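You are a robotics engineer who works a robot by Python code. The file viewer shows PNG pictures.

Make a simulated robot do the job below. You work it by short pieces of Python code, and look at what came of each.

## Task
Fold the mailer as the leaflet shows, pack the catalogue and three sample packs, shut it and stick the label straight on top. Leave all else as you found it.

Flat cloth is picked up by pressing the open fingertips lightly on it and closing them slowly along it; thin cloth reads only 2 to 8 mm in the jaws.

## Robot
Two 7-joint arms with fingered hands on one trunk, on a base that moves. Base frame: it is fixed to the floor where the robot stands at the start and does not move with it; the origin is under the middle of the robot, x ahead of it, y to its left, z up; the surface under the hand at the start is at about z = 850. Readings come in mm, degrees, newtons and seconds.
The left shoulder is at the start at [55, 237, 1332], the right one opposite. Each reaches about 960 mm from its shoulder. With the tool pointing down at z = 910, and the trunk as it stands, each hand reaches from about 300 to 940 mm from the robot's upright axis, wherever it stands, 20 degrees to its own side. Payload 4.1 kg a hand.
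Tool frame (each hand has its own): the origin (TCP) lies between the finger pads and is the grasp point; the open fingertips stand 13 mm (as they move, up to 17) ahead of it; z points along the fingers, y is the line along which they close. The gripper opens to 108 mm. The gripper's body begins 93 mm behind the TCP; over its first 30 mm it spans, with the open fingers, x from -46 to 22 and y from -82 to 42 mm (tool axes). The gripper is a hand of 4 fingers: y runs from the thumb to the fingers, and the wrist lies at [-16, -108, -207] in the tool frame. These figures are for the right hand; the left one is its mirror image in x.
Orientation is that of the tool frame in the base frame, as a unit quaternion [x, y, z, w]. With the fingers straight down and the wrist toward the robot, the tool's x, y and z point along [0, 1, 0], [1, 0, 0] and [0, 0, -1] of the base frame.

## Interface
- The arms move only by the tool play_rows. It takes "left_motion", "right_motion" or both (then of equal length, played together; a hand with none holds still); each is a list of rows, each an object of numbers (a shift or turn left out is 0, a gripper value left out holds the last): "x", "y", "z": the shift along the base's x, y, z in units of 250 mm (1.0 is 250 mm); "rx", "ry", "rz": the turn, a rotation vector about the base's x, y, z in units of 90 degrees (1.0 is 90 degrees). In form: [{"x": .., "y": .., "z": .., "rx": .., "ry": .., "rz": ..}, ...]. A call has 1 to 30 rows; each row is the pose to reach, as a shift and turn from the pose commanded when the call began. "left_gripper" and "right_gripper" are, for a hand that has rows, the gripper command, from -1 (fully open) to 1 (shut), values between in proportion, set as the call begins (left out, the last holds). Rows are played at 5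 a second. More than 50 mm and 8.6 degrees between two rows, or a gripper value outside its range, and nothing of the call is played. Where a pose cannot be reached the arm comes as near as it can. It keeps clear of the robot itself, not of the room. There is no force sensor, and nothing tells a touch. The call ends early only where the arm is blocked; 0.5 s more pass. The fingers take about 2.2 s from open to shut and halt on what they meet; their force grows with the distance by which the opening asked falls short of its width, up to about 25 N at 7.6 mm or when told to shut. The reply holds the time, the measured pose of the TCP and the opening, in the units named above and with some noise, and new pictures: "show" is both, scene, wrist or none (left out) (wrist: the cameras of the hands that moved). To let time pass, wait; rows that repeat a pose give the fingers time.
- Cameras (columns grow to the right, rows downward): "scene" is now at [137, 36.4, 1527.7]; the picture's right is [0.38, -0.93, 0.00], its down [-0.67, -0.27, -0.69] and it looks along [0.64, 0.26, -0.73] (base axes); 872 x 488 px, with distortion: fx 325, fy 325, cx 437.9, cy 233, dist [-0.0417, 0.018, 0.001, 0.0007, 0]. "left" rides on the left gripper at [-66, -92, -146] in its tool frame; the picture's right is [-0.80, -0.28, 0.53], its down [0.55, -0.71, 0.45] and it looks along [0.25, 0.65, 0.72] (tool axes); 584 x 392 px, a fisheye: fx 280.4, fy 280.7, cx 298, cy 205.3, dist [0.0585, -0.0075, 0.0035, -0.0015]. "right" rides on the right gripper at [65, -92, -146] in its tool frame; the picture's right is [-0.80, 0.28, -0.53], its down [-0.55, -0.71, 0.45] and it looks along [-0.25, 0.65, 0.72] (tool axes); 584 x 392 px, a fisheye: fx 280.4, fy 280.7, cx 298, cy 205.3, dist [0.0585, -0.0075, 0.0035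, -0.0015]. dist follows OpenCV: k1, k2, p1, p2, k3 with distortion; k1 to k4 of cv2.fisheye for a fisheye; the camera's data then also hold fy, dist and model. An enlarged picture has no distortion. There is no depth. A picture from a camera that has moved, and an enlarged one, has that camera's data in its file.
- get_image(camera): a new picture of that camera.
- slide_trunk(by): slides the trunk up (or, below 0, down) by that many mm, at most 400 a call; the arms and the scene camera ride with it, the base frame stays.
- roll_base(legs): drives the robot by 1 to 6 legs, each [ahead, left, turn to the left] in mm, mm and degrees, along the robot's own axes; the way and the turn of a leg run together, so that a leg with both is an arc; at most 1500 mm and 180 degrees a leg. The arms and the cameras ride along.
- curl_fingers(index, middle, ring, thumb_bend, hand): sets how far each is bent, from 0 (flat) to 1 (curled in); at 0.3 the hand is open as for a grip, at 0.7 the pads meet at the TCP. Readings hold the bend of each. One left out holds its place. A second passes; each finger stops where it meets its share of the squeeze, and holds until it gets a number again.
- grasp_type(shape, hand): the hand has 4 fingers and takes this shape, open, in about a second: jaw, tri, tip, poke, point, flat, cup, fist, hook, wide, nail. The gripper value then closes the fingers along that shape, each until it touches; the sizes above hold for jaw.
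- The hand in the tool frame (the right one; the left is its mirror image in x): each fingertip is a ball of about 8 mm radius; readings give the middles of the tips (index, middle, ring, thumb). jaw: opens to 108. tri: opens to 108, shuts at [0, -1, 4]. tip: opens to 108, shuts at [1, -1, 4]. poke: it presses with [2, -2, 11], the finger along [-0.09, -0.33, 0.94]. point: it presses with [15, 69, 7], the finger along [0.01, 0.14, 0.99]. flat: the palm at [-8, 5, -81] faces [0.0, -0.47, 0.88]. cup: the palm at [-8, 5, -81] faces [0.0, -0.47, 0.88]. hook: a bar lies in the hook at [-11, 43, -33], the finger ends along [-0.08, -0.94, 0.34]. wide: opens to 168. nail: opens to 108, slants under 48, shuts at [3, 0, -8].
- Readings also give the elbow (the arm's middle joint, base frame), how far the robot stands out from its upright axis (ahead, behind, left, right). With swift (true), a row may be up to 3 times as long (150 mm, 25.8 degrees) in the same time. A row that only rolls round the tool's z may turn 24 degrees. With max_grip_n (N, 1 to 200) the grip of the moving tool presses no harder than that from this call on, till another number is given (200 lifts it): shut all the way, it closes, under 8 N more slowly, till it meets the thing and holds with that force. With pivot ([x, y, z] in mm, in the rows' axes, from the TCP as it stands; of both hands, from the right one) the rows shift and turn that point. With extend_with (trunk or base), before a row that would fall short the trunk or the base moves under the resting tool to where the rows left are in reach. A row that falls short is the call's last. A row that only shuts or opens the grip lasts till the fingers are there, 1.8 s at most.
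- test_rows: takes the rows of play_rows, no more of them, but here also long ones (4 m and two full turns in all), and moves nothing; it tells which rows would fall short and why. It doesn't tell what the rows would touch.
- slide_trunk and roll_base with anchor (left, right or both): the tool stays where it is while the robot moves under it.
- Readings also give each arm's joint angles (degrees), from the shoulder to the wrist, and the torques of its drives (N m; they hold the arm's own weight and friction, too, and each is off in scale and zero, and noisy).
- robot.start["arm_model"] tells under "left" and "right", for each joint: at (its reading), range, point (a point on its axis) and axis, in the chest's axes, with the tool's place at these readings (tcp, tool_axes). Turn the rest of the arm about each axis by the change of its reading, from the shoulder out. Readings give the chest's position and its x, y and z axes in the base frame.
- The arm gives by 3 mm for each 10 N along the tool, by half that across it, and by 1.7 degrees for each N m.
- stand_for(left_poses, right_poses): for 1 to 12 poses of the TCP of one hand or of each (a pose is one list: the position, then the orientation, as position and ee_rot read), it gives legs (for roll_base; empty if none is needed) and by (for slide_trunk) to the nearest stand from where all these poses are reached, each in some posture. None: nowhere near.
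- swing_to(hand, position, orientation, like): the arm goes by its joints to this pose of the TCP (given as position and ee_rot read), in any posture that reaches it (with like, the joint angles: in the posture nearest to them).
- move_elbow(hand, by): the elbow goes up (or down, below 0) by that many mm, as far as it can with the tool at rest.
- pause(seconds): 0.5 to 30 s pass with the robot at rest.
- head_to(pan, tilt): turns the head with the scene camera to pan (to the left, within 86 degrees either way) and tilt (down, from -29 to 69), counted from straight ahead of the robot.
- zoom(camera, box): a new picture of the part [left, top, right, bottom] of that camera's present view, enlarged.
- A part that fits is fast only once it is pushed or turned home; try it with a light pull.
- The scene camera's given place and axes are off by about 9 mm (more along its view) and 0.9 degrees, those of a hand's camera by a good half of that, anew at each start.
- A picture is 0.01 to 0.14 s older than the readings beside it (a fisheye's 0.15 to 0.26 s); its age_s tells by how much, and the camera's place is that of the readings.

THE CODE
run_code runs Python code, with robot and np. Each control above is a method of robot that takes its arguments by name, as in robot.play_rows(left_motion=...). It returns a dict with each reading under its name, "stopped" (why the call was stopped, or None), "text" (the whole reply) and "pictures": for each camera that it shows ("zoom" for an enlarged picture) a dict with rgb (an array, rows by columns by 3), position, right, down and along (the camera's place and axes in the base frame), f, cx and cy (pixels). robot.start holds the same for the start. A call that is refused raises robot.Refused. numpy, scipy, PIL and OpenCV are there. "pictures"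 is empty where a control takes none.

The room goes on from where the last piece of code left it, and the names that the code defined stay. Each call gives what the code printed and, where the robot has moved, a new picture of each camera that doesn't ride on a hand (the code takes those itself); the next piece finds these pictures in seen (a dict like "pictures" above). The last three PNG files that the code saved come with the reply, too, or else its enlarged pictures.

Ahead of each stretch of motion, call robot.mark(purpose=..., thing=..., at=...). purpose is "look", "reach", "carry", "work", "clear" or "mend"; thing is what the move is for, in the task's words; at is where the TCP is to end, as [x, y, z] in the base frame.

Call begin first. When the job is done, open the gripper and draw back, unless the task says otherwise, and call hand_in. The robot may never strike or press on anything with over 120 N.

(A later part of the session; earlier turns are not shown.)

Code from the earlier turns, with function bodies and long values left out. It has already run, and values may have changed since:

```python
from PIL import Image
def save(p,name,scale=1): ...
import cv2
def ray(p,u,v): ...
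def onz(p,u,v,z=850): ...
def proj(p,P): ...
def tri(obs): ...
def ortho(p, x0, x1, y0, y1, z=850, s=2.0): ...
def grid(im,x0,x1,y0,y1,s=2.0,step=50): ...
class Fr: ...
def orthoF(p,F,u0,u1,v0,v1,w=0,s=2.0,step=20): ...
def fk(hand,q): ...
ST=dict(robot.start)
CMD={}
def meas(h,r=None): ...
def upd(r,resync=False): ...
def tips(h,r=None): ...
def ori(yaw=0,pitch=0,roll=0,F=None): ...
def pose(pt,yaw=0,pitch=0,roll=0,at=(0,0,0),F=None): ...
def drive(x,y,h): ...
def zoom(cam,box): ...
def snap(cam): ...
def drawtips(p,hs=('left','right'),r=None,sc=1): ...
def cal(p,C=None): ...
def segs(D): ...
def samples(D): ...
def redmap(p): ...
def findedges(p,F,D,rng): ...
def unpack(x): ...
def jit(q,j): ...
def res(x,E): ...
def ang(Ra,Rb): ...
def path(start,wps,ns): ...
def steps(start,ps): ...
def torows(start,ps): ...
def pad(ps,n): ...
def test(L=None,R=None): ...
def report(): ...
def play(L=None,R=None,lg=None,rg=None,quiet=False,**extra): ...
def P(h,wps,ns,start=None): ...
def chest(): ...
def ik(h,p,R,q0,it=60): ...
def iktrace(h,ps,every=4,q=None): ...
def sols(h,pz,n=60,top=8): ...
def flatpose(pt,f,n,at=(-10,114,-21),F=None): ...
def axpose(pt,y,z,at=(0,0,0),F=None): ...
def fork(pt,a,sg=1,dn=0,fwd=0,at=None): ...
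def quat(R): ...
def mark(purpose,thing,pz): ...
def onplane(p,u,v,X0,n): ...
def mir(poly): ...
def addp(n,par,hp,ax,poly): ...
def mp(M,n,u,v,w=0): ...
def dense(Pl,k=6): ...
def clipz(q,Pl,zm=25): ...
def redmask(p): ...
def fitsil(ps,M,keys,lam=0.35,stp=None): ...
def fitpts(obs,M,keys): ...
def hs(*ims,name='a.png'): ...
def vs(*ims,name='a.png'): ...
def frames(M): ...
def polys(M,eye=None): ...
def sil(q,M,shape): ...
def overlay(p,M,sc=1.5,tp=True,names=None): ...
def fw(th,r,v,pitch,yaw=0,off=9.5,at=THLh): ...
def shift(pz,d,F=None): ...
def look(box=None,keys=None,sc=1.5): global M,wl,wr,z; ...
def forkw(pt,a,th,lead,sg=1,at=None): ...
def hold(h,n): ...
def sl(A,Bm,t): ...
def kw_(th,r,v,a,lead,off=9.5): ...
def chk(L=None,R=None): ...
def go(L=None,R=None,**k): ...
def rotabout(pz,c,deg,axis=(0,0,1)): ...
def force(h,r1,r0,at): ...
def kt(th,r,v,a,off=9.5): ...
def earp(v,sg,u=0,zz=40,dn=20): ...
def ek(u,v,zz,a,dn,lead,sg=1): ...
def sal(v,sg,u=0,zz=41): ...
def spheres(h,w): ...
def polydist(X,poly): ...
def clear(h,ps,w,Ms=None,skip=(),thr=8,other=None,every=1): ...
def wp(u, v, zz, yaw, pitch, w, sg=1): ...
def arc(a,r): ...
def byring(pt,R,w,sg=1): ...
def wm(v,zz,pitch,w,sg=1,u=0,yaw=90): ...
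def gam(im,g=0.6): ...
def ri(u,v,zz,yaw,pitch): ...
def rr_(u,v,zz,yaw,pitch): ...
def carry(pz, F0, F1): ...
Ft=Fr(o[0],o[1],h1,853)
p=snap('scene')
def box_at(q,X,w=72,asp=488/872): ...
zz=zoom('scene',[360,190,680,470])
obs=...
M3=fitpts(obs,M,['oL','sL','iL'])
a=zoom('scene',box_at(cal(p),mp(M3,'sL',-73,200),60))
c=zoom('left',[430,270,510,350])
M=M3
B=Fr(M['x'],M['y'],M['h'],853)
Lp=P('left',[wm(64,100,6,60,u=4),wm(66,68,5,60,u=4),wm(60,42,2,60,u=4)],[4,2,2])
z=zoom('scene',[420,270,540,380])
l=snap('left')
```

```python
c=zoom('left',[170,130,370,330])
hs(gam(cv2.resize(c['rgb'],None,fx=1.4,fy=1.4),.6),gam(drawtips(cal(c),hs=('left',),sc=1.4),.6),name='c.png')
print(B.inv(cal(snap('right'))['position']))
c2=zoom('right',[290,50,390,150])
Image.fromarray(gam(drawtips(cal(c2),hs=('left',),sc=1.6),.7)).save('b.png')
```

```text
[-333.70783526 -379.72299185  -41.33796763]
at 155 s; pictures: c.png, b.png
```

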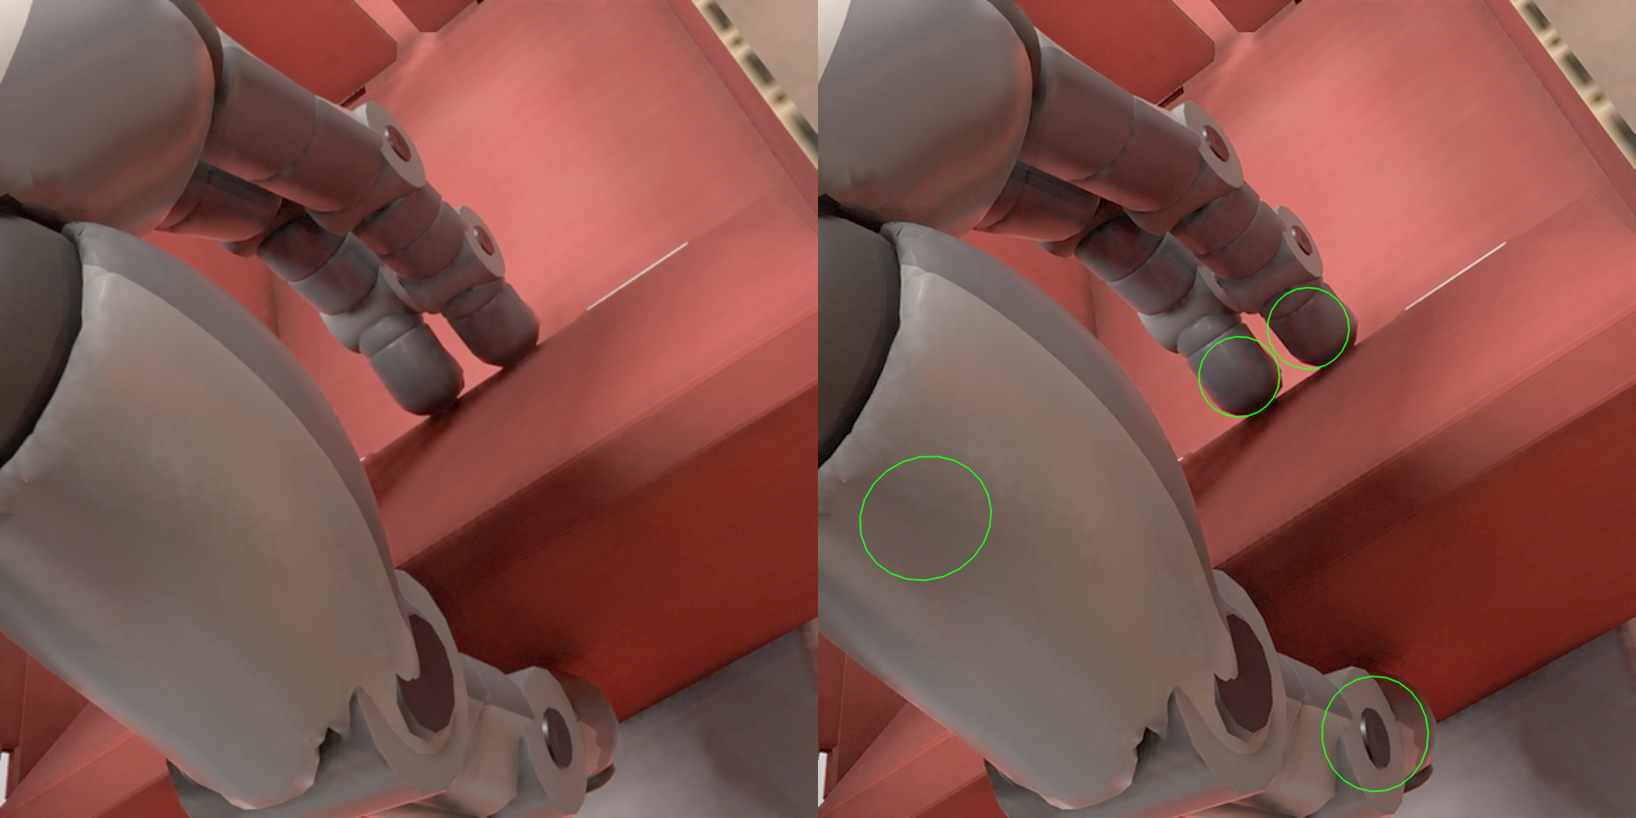

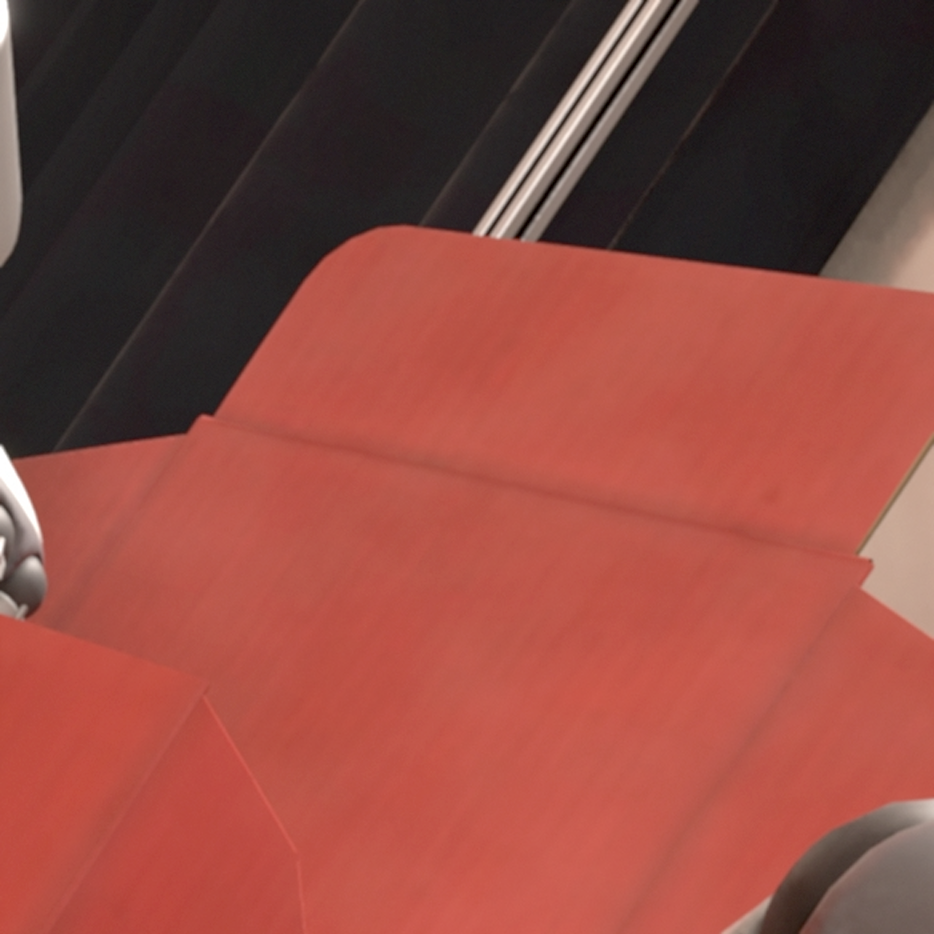

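```python
T=pose((-5,117,48),-90,0)
mark('work','mailer: left inner side panel, tabs into slots',T)
r0=dict(ST)
r1=go(P('left',[T],[5])+[T]*3,None,lg=1); print(ST['left_fingertips'])
def look_wall(tag):
    global z,l,zz
    z=zoom('scene',[420,270,540,380]); l=snap('left'); zz=zoom('scene',[360,190,680,470])
look_wall('a')
M=dict(M,oL=90,sL=80,iL=100); M=fitsil([zz],M,['x','y','h'])
pq=cal(snap('scene'))
a=zoom('scene',box_at(pq,mp(M,'base',-35,112,25),80)); c=zoom('left',box_at(cal(l),mp(M,'sL',-70,200),70,1))
Image.fromarray(gam(a['rgb'],.6)).resize((1308,732),Image.LANCZOS).save('a.png')
hs(gam(cv2.resize(l['rgb'],None,fx=1.5,fy=1.5,interpolation=cv2.INTER_CUBIC),.7),gam(c['rgb'],.7),name='c.png')
```

```text
left 8 [4.9 0.5]
every row is in reach
t 157.2
left tcpB [ -4.  117.8  49.6] errB [1.  0.8 1.6] ang 0.3 w 29.8 q [12.4, 34.6, -32.9, 129.4, 57.7, -81.1, -28.0] elbB [-222.  462.  164.]
   tipsB [[-12.4, 98.7, 47.5], [6.1, 100.1, 48.2], [23.1, 123.7, 116.0], [-5.4, 130.0, 49.1]] bend [0.63, 0.64, 0.99, 0.62]
right tcpB [-178.  -291.3  -68.2] errB [-0.2  2.  -0.7] ang 0.4 w 108.3 q [-28.8, 32.6, 5.8, 94.4, 130.5, -69.2, -110.4] elbB [-564. -391.  184.]
   tipsB [[-158.2, -253.4, -23.8], [-145.0, -263.4, -24.4], [-131.7, -276.3, -21.1], [-196.1, -324.8, -116.1]] bend [0.3, 0.3, 0.3, 0.3]
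[[-8.4, 19.1, 2.2], [10.1, 17.8, 1.5], [27.3, -5.5, -66.4], [-1.3, -12.2, 0.4]]
{'x': 343.0, 'y': -40.1, 'h': 22.0} 0.1593
at 158 s; pictures: scene, a.png, c.png
```

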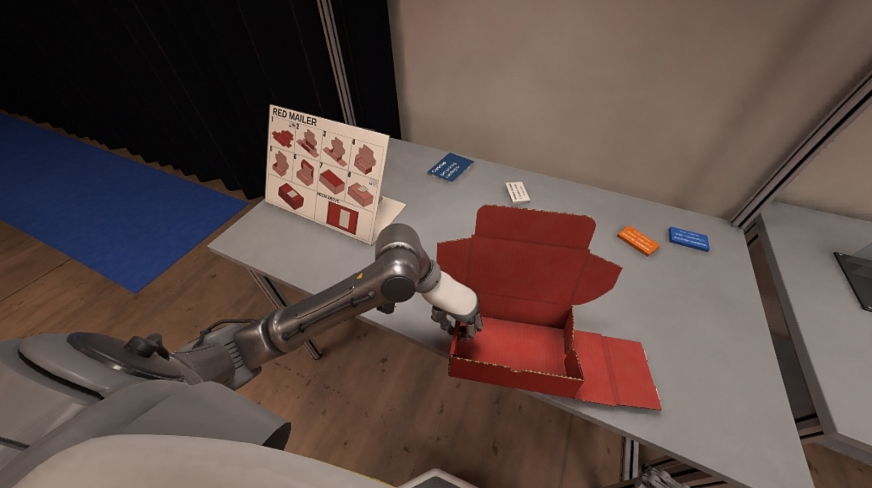

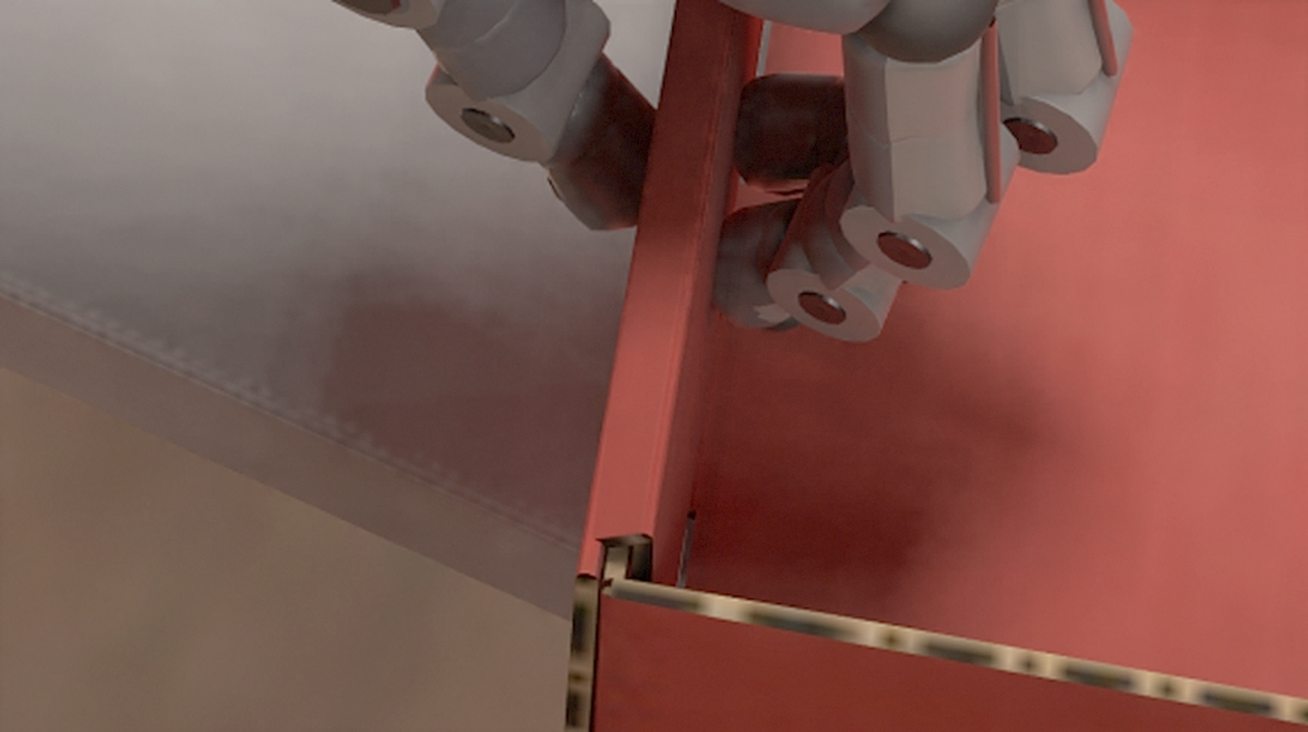

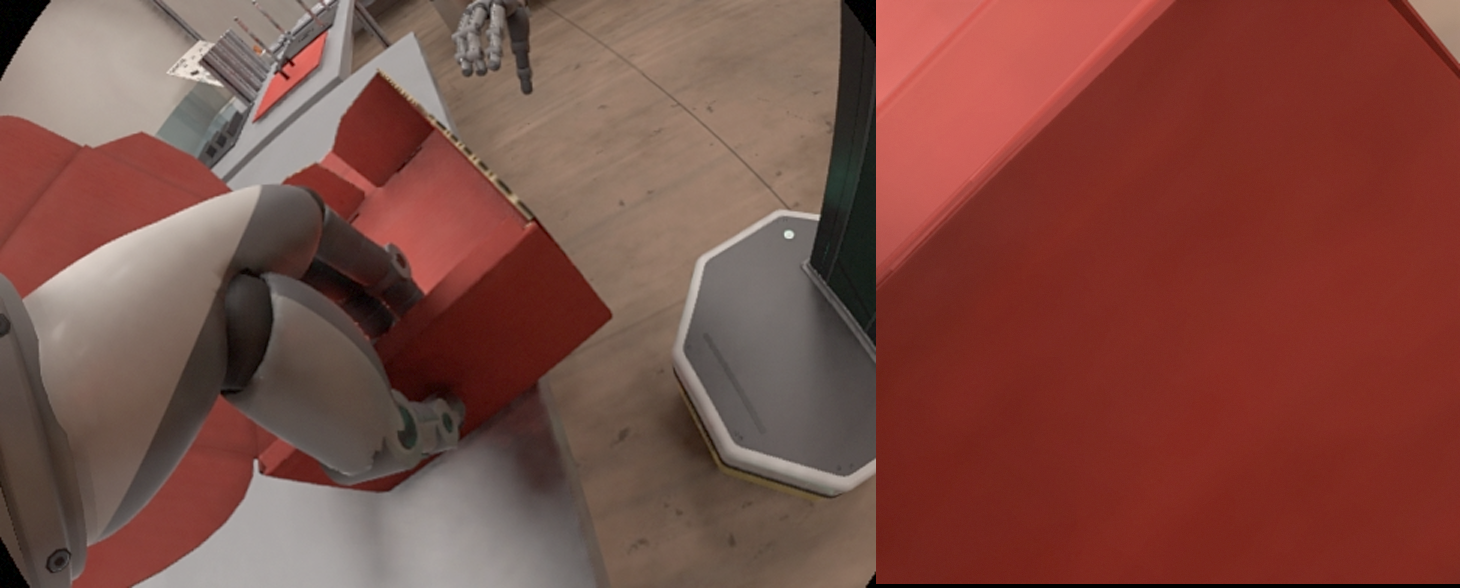

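```python
zz=zoom('scene',[360,170,690,450]); l=snap('left'); r_=snap('right')
M4=dict(M,ry=6,z=861,h=24)
M4=fitsil([zz],M4,['x','y','h','z','rx','ry'])
M4=fitsil([zz,r_],M4,['x','y','h','z','rx','ry'])
hs(gam(overlay(l,M4,1.5),.7),gam(overlay(r_,M4,1.5),.7),name='c.png')
Image.fromarray(gam(overlay(zz,M4,1.5),.7)).save('a.png')
print([ (n,(mp(M4,'base',*c)[2]-853).round(1)) for n,c in (('FL',(-76,119)),('KL',(76,119)),('FR',(-76,-119)),('KR',(76,-119)))])
```

```text
{'x': 326.8, 'y': -49.2, 'h': 25.2, 'z': 872.4, 'rx': -0.7, 'ry': 10.7} 0.0711
{'x': 326.3, 'y': -44.7, 'h': 25.3, 'z': 872.8, 'rx': 0.3, 'ry': 9.4} 0.3055
[('FL', np.float64(32.9)), ('KL', np.float64(8.0)), ('FR', np.float64(31.6)), ('KR', np.float64(6.6))]
at 158 s; pictures: c.png, a.png
```

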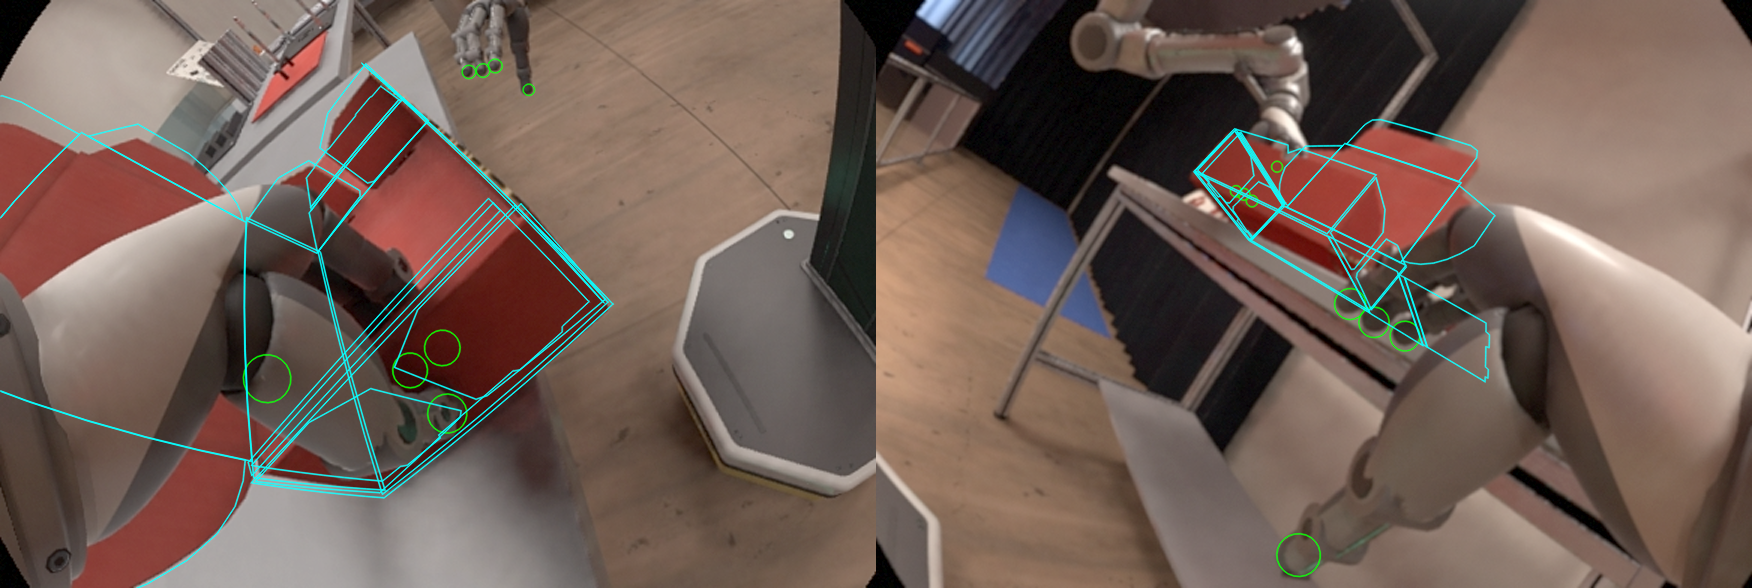

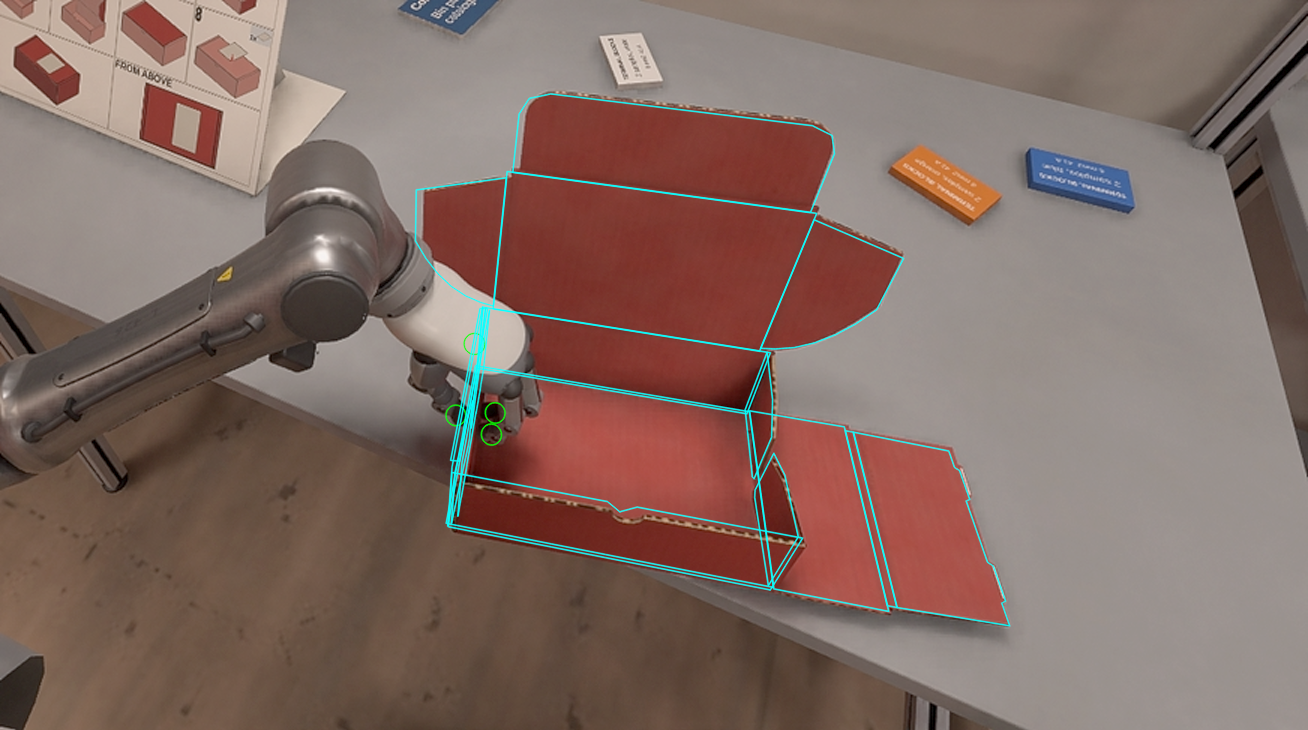

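```python
a=zoom('scene',[430,345,500,385]); b=zoom('scene',[550,360,670,425])
vs(np.hstack([gam(a['rgb'],.6),gam(overlay(a,M4,1,tp=False),.6)]),np.hstack([gam(b['rgb'],.6),gam(overlay(b,M4,1,tp=False),.6)]),name='a.png'); print(a['rgb'].shape,b['rgb'].shape)
r2=zoom('right',[190,80,350,200]); hs(gam(r2['rgb'],.7),gam(overlay(r2,M4,1,tp=False),.7),name='b.png'); print(r2['rgb'].shape)
```

```text
(487, 872, 3) (487, 872, 3)
(584, 584, 3)
at 158 s; pictures: a.png, b.png
```

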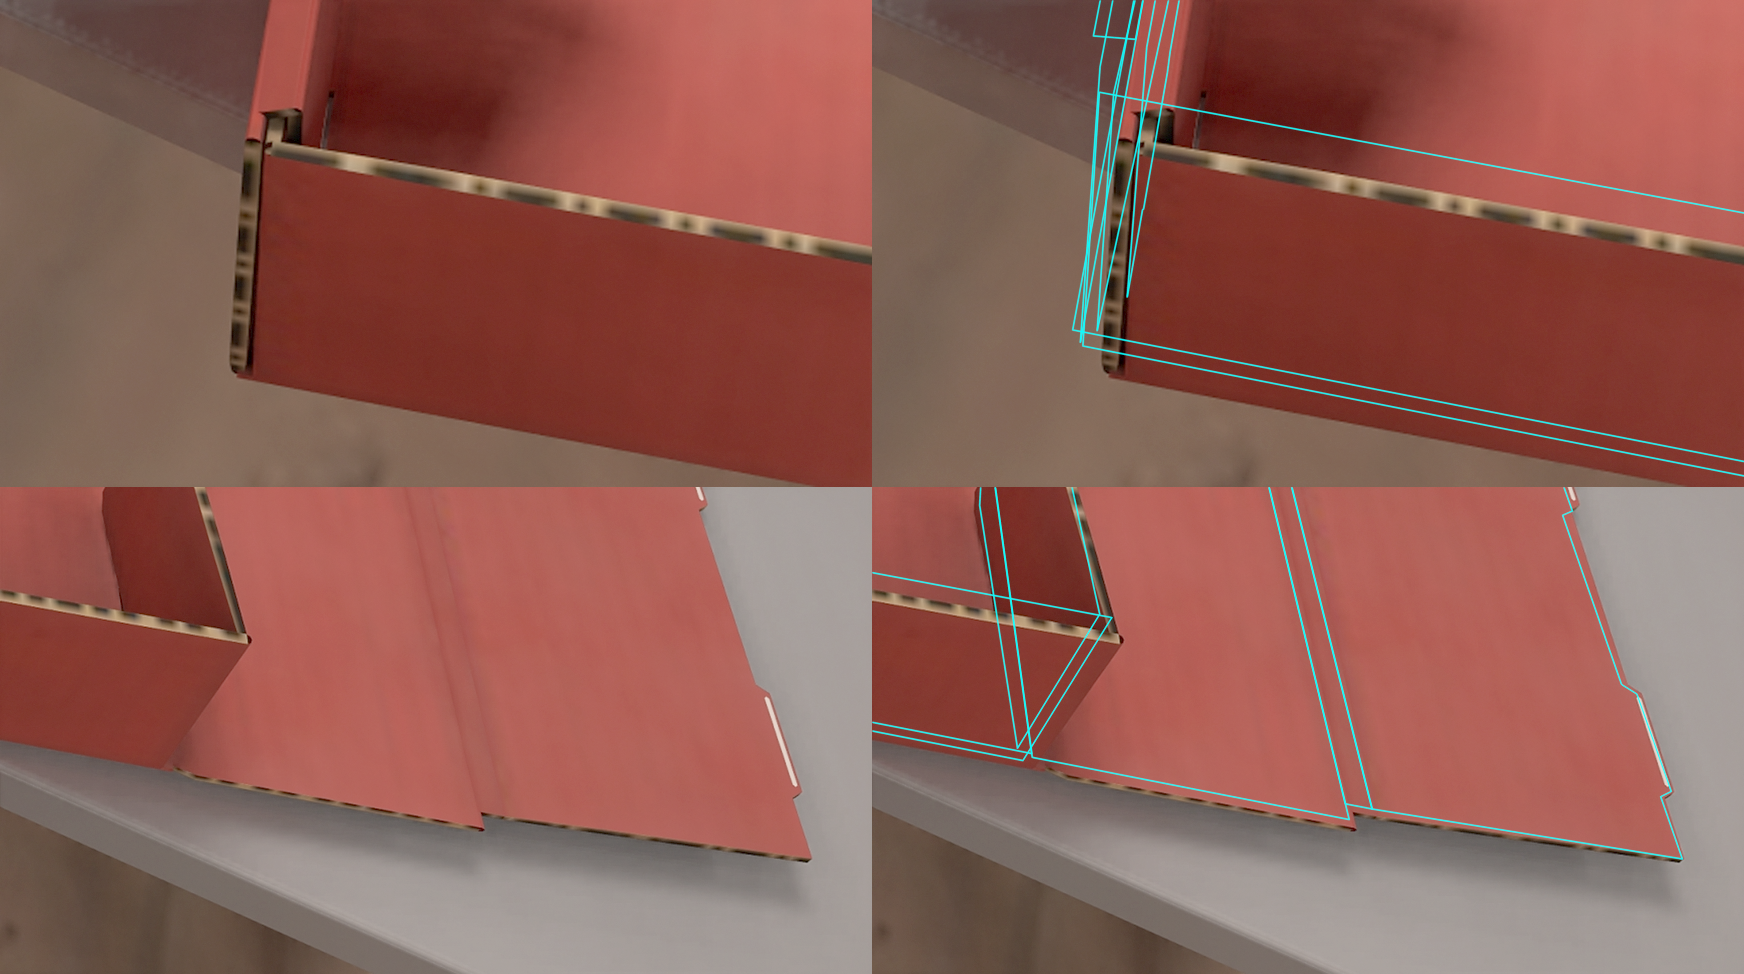

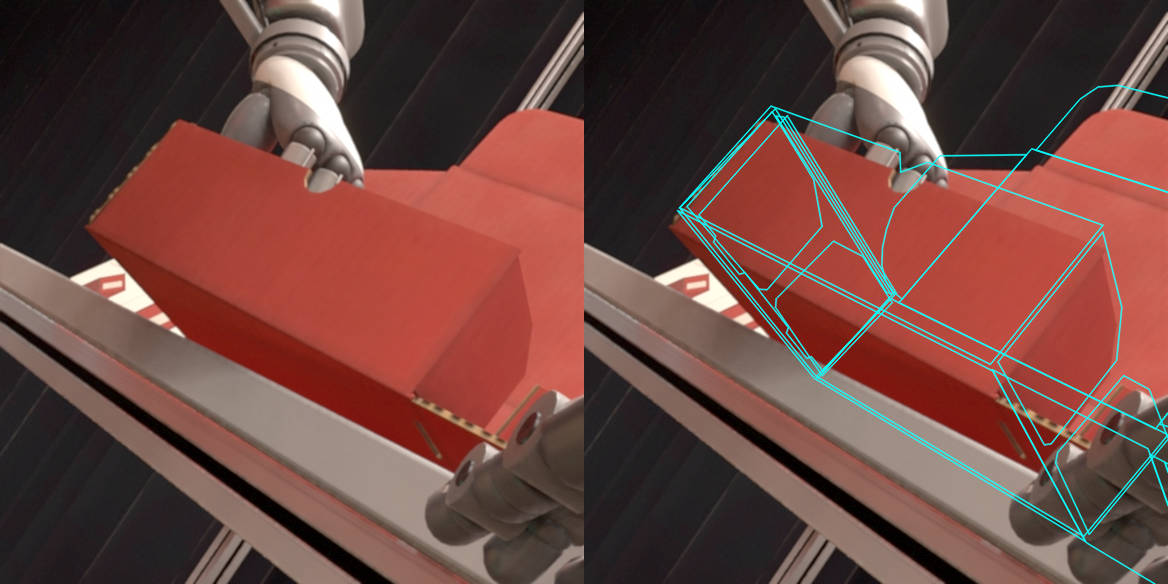

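```python
obs=[(a,1,'F',(-153,117.5,-3),(268,154)),(a,1,'F',(-76,118,-2),(240,377)),(b,1,'F',(-153,-117.5,-3),(248,643-487)),(b,1,'oR',(-77.5,-197.5,0),(483,827-487)),(b,1,'iR',(-70.7,-278.8,0),(810,858-487)),
(r2,1,'F',(-153,117.5,-3),(186,123)),(r2,1,'F',(-153,-117.5,-3),(519,250)),(r2,1,'oL',(-77.5,119.5,-3),(86,227)),(r2,1,'oR',(-77.5,-119.5,-1.5),(415,397)),(r2,1,'lid',(302,109,0),(457,166)),
(zz,1.5,'fL',(272,177,-1.5),(423,190)),(zz,1.5,'fR',(272,-177,-1.5),(904,256)),(zz,1.5,'oR',(77.5,-197.5,0),(848,427))]
M4=fitpts(obs,M4,['x','y','h','z','rx','ry','F','K'])
print([ (n,(mp(M4,'base',*c)[2]-853).round(1)) for n,c in (('FL',(-76,119)),('KL',(76,119)),('FR',(-76,-119)),('KR',(76,-119)))], mp(M4,'iR',70,-279)[2]-853)
Rb,tb=frames(M4)['base']; print('tcp in box',(meas('left')[0]-tb)@Rb)
```

```text
{'x': 330.3, 'y': -49.6, 'h': 25.9, 'z': 864.3, 'rx': 0.6, 'ry': 7.5, 'F': 88.1, 'K': 83.6} [ 0.4 -1.9  1.7 -1.1  2.1 -0.9  0.6 -0.3  0.5  1.3 -3.  -1.2 -1.   0.8
  1.4 -0.7 -2.6  0.8 -3.5 -0.7  1.9 -0.9  0.4 -1.5 -0.9  0.1]
[('FL', np.float64(22.4)), ('KL', np.float64(2.6)), ('FR', np.float64(20.0)), ('KR', np.float64(0.2))] -0.6322924002059835
tcp in box [ -0.99114517 120.00846065  37.28646204]
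at 158 s; pictures: none, as the robot has not moved
```

```python
Rb,tb=frames(M4)['base']
T=(Ft.o+Ft.R@(Rb.T@(CMD['left'][0]-tb)),Ft.R@Rb.T@CMD['left'][1])
B=Ft
T1=(T[0]+[0,0,2.],T[1]); T2=(T[0]+[0,0,-5.],T[1])
r0=dict(ST)
mark('mend','mailer: lay flat and seat the left tabs',T2)
r1=go(P('left',[T1,T2],[5,2]),None); print(ST['left_fingertips'],force('left',r1,r0,(0,0,0)))
look_wall('b')
M=dict(M4,x=Ft.o[0],y=Ft.o[1],h=10,z=853,rx=0,ry=0,K=87,sL=90,iL=90); M=fitsil([zz],M,['x','y','h'])
pq=cal(snap('scene'))
a=zoom('scene',box_at(pq,mp(M,'base',-35,112,25),80))
Image.fromarray(gam(a['rgb'],.6)).resize((1308,732),Image.LANCZOS).save('a.png')
hs(gam(overlay(l,M,1.5),.7),gam(overlay(zz,M,1),.7),name='c.png')
```

```text
left 7 [5.8 4.8]
every row is in reach
t 159.8
left tcpB [ -3.6 121.5  39.9] errB [-1.8  2.2  9.3] ang 0.3 w 11.5 q [15.7, 37.0, -34.6, 125.4, 63.8, -78.9, -46.9] elbB [-276.  425.  178.]
   tipsB [[-14.9, 109.8, 34.4], [5.9, 110.5, 38.6], [13.7, 124.4, 113.6], [-4.2, 128.7, 38.3]] bend [0.67, 0.7, 1.0, 0.67]
right tcpB [-124.3 -318.4  -66.8] errB [-1.6  1.8  0.7] ang 0.4 w 108.3 q [-28.6, 32.5, 5.8, 94.1, 130.4, -69.3, -110.5] elbB [-491. -478.  181.]
   tipsB [[-111.3, -277.6, -22.4], [-96.6, -285.2, -23.0], [-81.3, -295.6, -19.7], [-136.4, -354.4, -114.7]] bend [0.3, 0.3, 0.3, 0.3]
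[[-10.6, 12.8, 4.1], [10.4, 9.9, 2.7], [26.5, -4.8, -70.8], [-1.5, -7.1, 1.4]] (array([-5.2,  3.1, 21.4]), array([-3.6,  0.4, -4.8, -6.5, -0.7, -0.6, -0.2]), array([ 1.7,  0.2, -0.6, -0.1, -0. , -0. ,  0.1]))
{'x': 326.6, 'y': -44.3, 'h': 10.4} 0.094
at 160 s; pictures: scene, a.png, c.png
```

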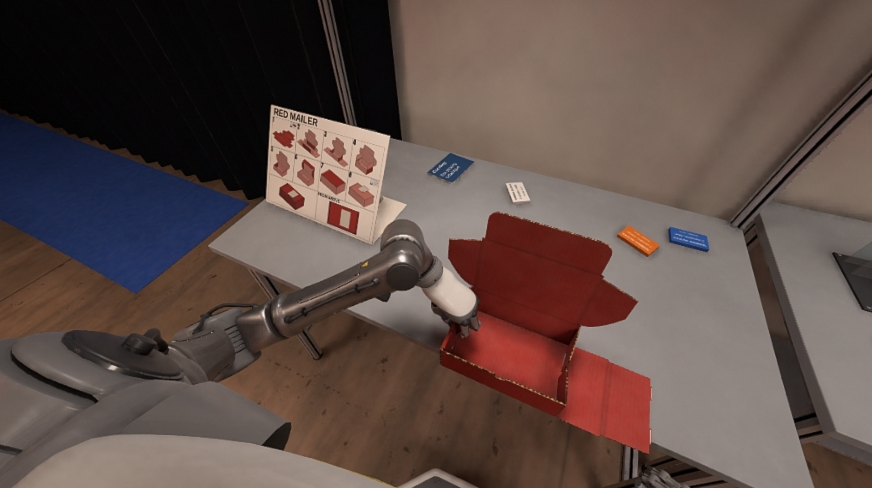

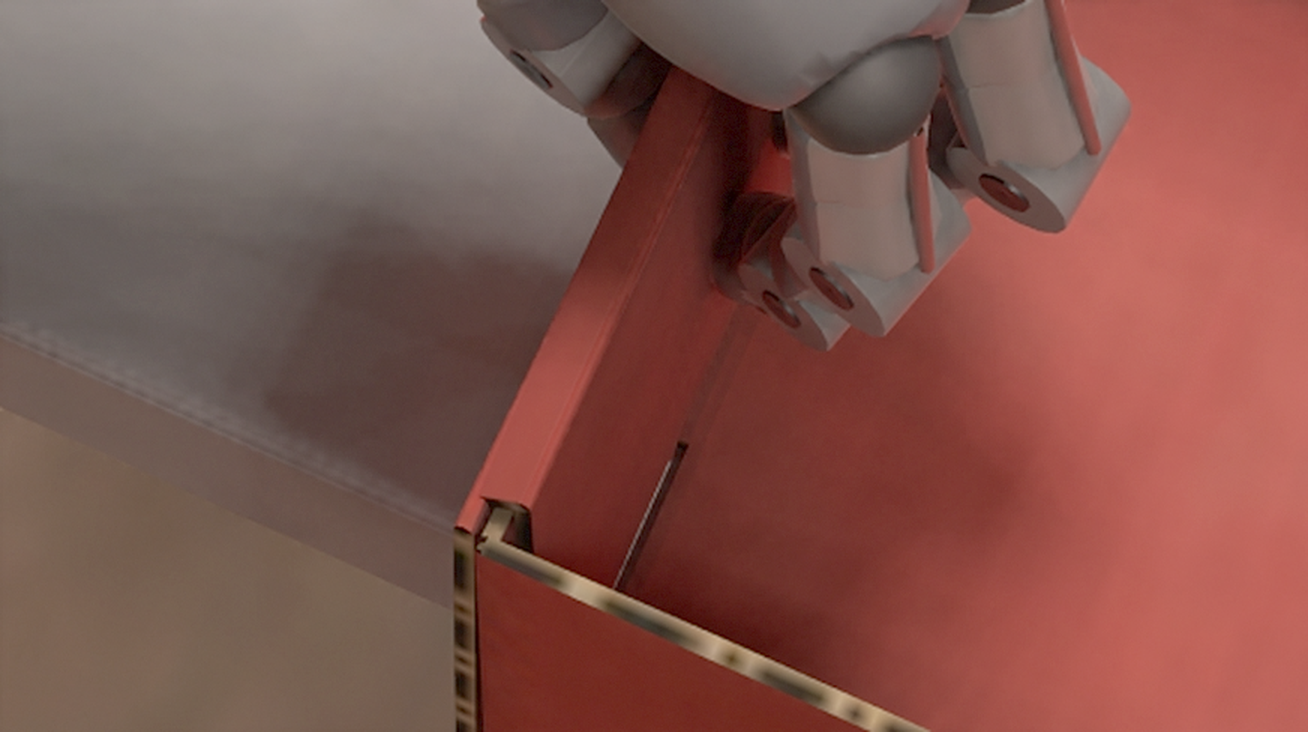

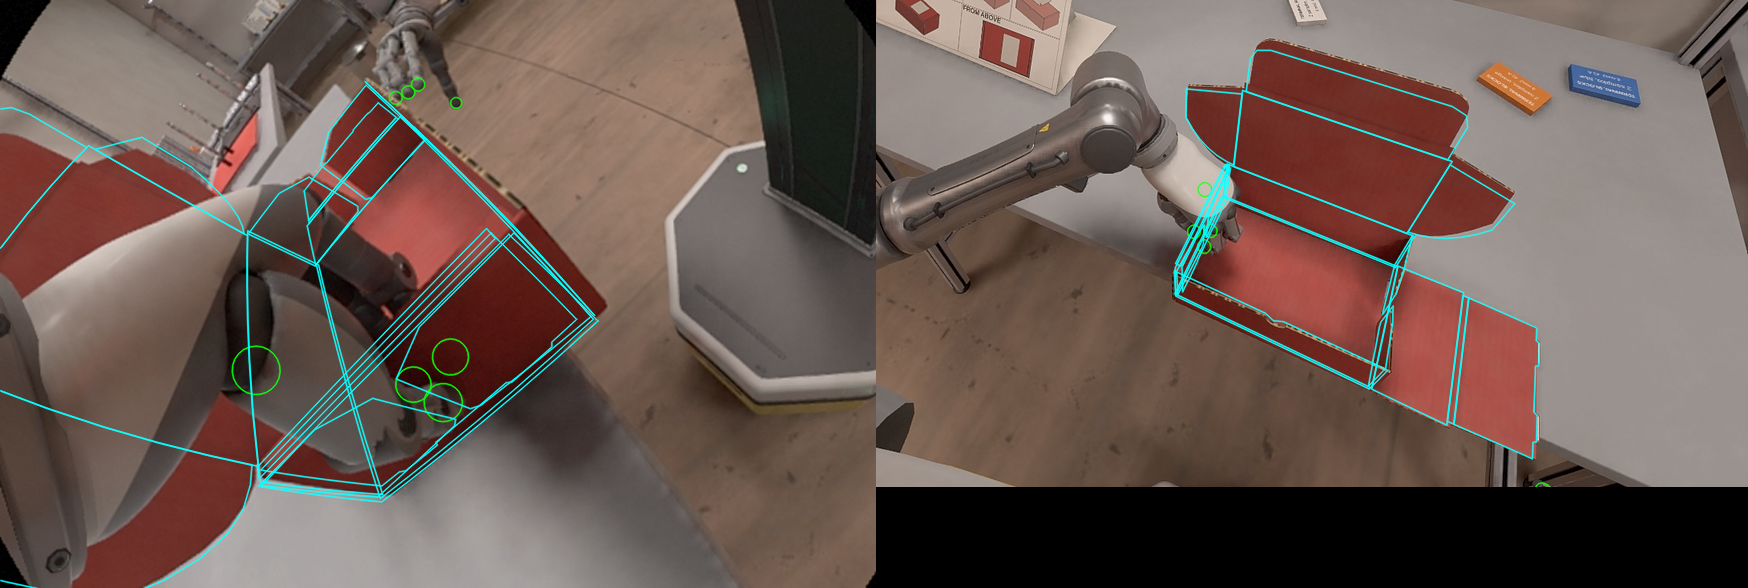

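```python
Lp=hold('left',3)+P('left',[pose((-4,112,60),-92,0),pose((-4,98,98),-87,0),pose((-3,52,106),-80,0)],[2,2,3])
mark('clear','mailer: left side wall',Lp[-1])
r1=go(Lp,None,lg=-1); print(ST['left_fingertips'])
look_wall('c')
M=fitsil([zz],M,['x','y','h'])
pq=cal(snap('scene'))
a=zoom('scene',box_at(pq,mp(M,'base',0,112,25),130))
Image.fromarray(gam(a['rgb'],.6)).resize((1308,732),Image.LANCZOS).save('a.png')
hs(gam(overlay(l,M,1.5),.7),gam(overlay(zz,M,1),.7),name='c.png')
```

```text
left 10 [22.7  4.6]
every row is in reach
t 167.1
left tcpB [ -2.1  53.  105.1] errB [ 0.9  1.  -0.9] ang 0.2 w 104.0 q [22.1, 29.2, -36.7, 131.4, 56.0, -87.0, -15.9] elbB [-226.  380.  166.]
   tipsB [[-0.2, -9.1, 101.2], [17.1, -4.6, 101.1], [23.1, 64.1, 165.1], [-6.7, 114.4, 102.9]] bend [0.31, 0.3, 0.95, 0.31]
right tcpB [-123.2 -319.   -67.3] errB [-0.5  1.2  0.2] ang 0.4 w 108.3 q [-28.8, 32.6, 5.9, 94.5, 130.5, -69.2, -110.4] elbB [-491. -478.  183.]
   tipsB [[-110.3, -278.3, -22.8], [-95.5, -285.9, -23.4], [-80.2, -296.3, -20.1], [-135.3, -354.9, -115.3]] bend [0.3, 0.3, 0.3, 0.3]
[[-9.0, 61.4, 3.8], [8.8, 60.0, 3.8], [26.7, -6.7, -60.0], [6.3, -61.3, 2.3]]
{'x': 329.7, 'y': -44.2, 'h': 9.0} 0.137
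at 167 s; pictures: scene, a.png, c.png
```

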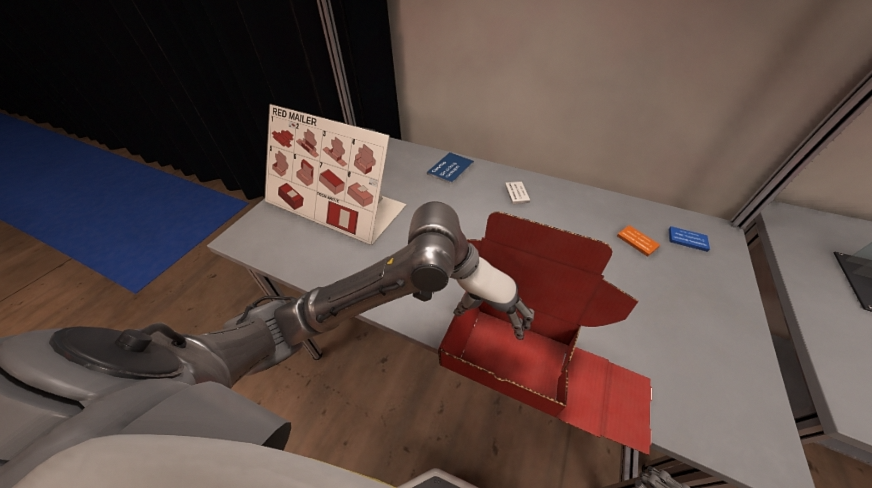

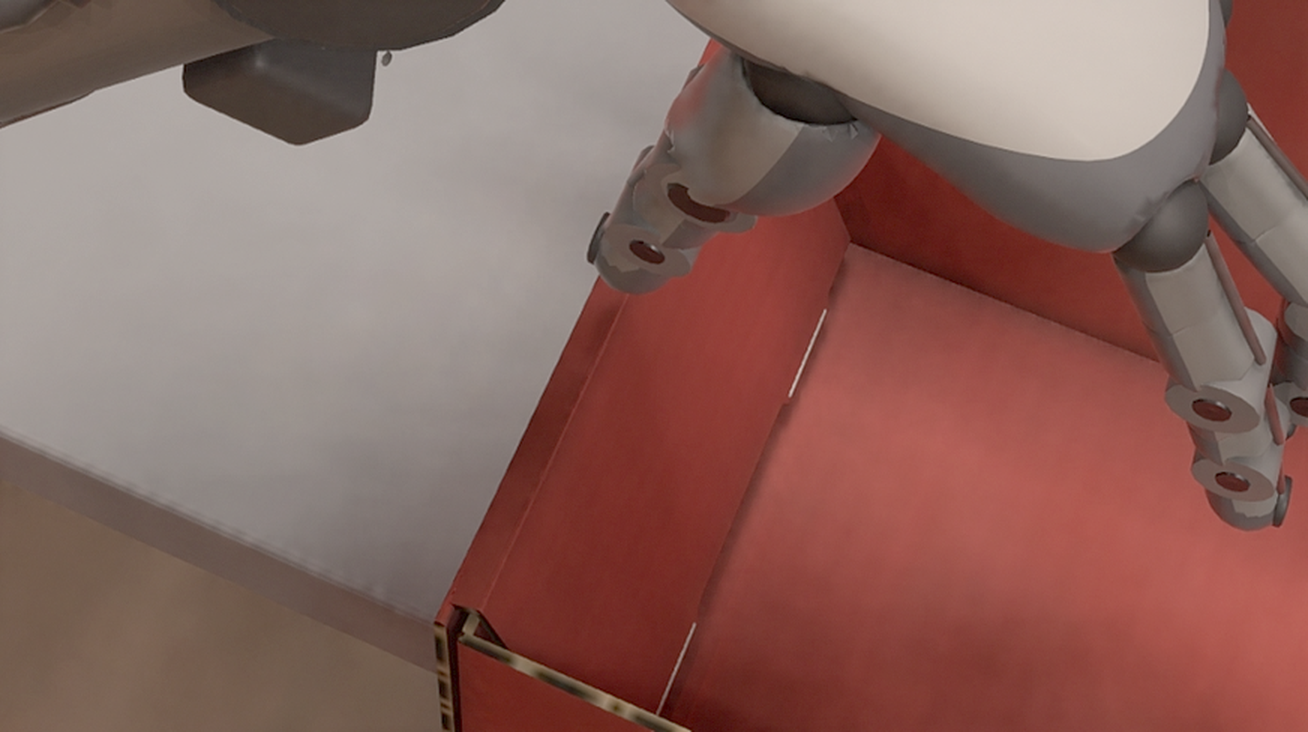

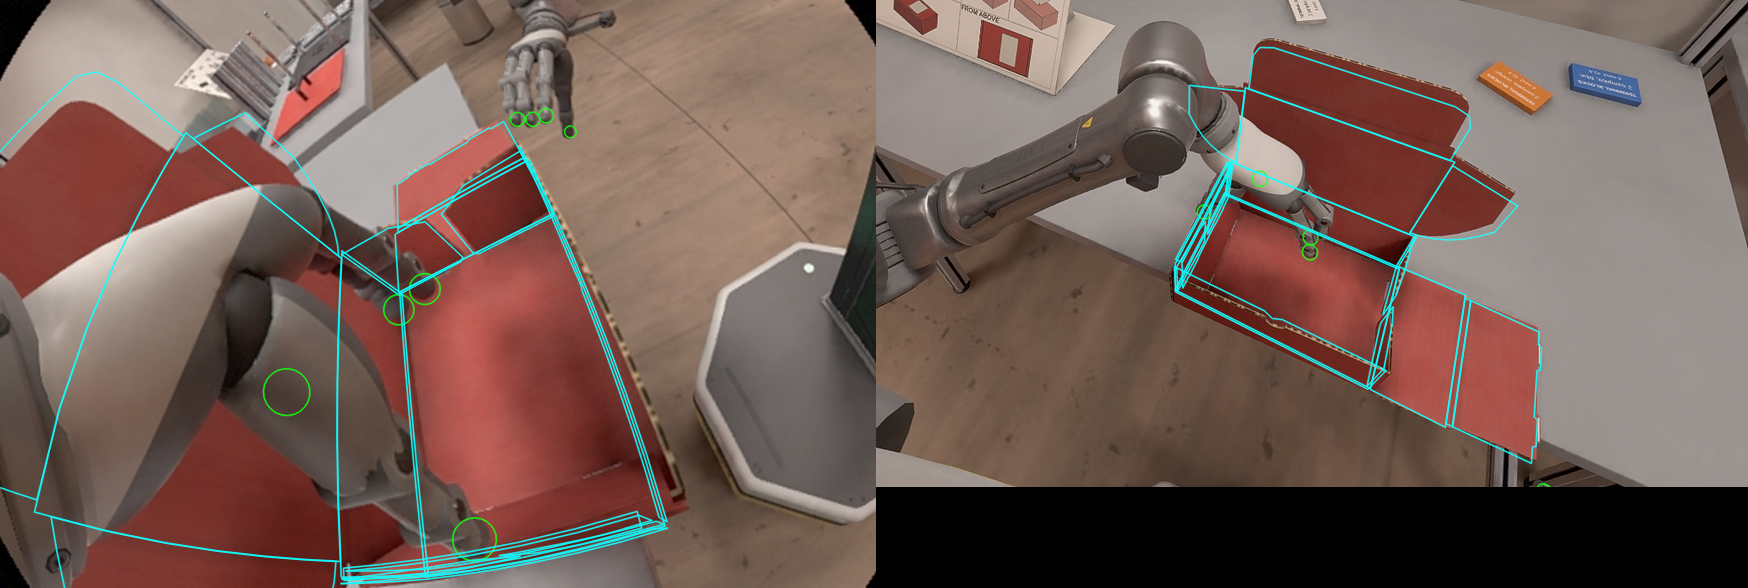

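```python
M=dict(M,x=Ft.o[0],y=Ft.o[1],h=11,sL=72,iL=86,oL=88,K=82)
M=fitsil([zz],M,['x','y','h','K','lid'])
l=snap('left'); pq=cal(snap('scene'))
a=zoom('scene',box_at(pq,mp(M,'base',-40,105,35),75)); b=zoom('scene',box_at(pq,mp(M,'base',40,-115,35),100))
vs(np.hstack([gam(a['rgb'],.6),gam(overlay(a,M,1,tp=False),.6)]),np.hstack([gam(b['rgb'],.6),gam(overlay(b,M,1,tp=False),.6)]),name='a.png')
c=zoom('left',[370,280,480,380]); d=zoom('left',[200,335,290,392])
vs(np.hstack([gam(c['rgb'],.6),gam(overlay(c,M,1,tp=False),.6)]),np.hstack([gam(d['rgb'],.6),gam(overlay(d,M,1,tp=False),.6)]),name='b.png')
hs(gam(overlay(l,M,1.5),.7),gam(overlay(zz,M,1),.7),name='c.png')
```

```text
{'x': 322.5, 'y': -46.4, 'h': 11.4, 'K': 83.9, 'lid': 1.9} 0.0892
at 167 s; pictures: a.png, b.png, c.png
```

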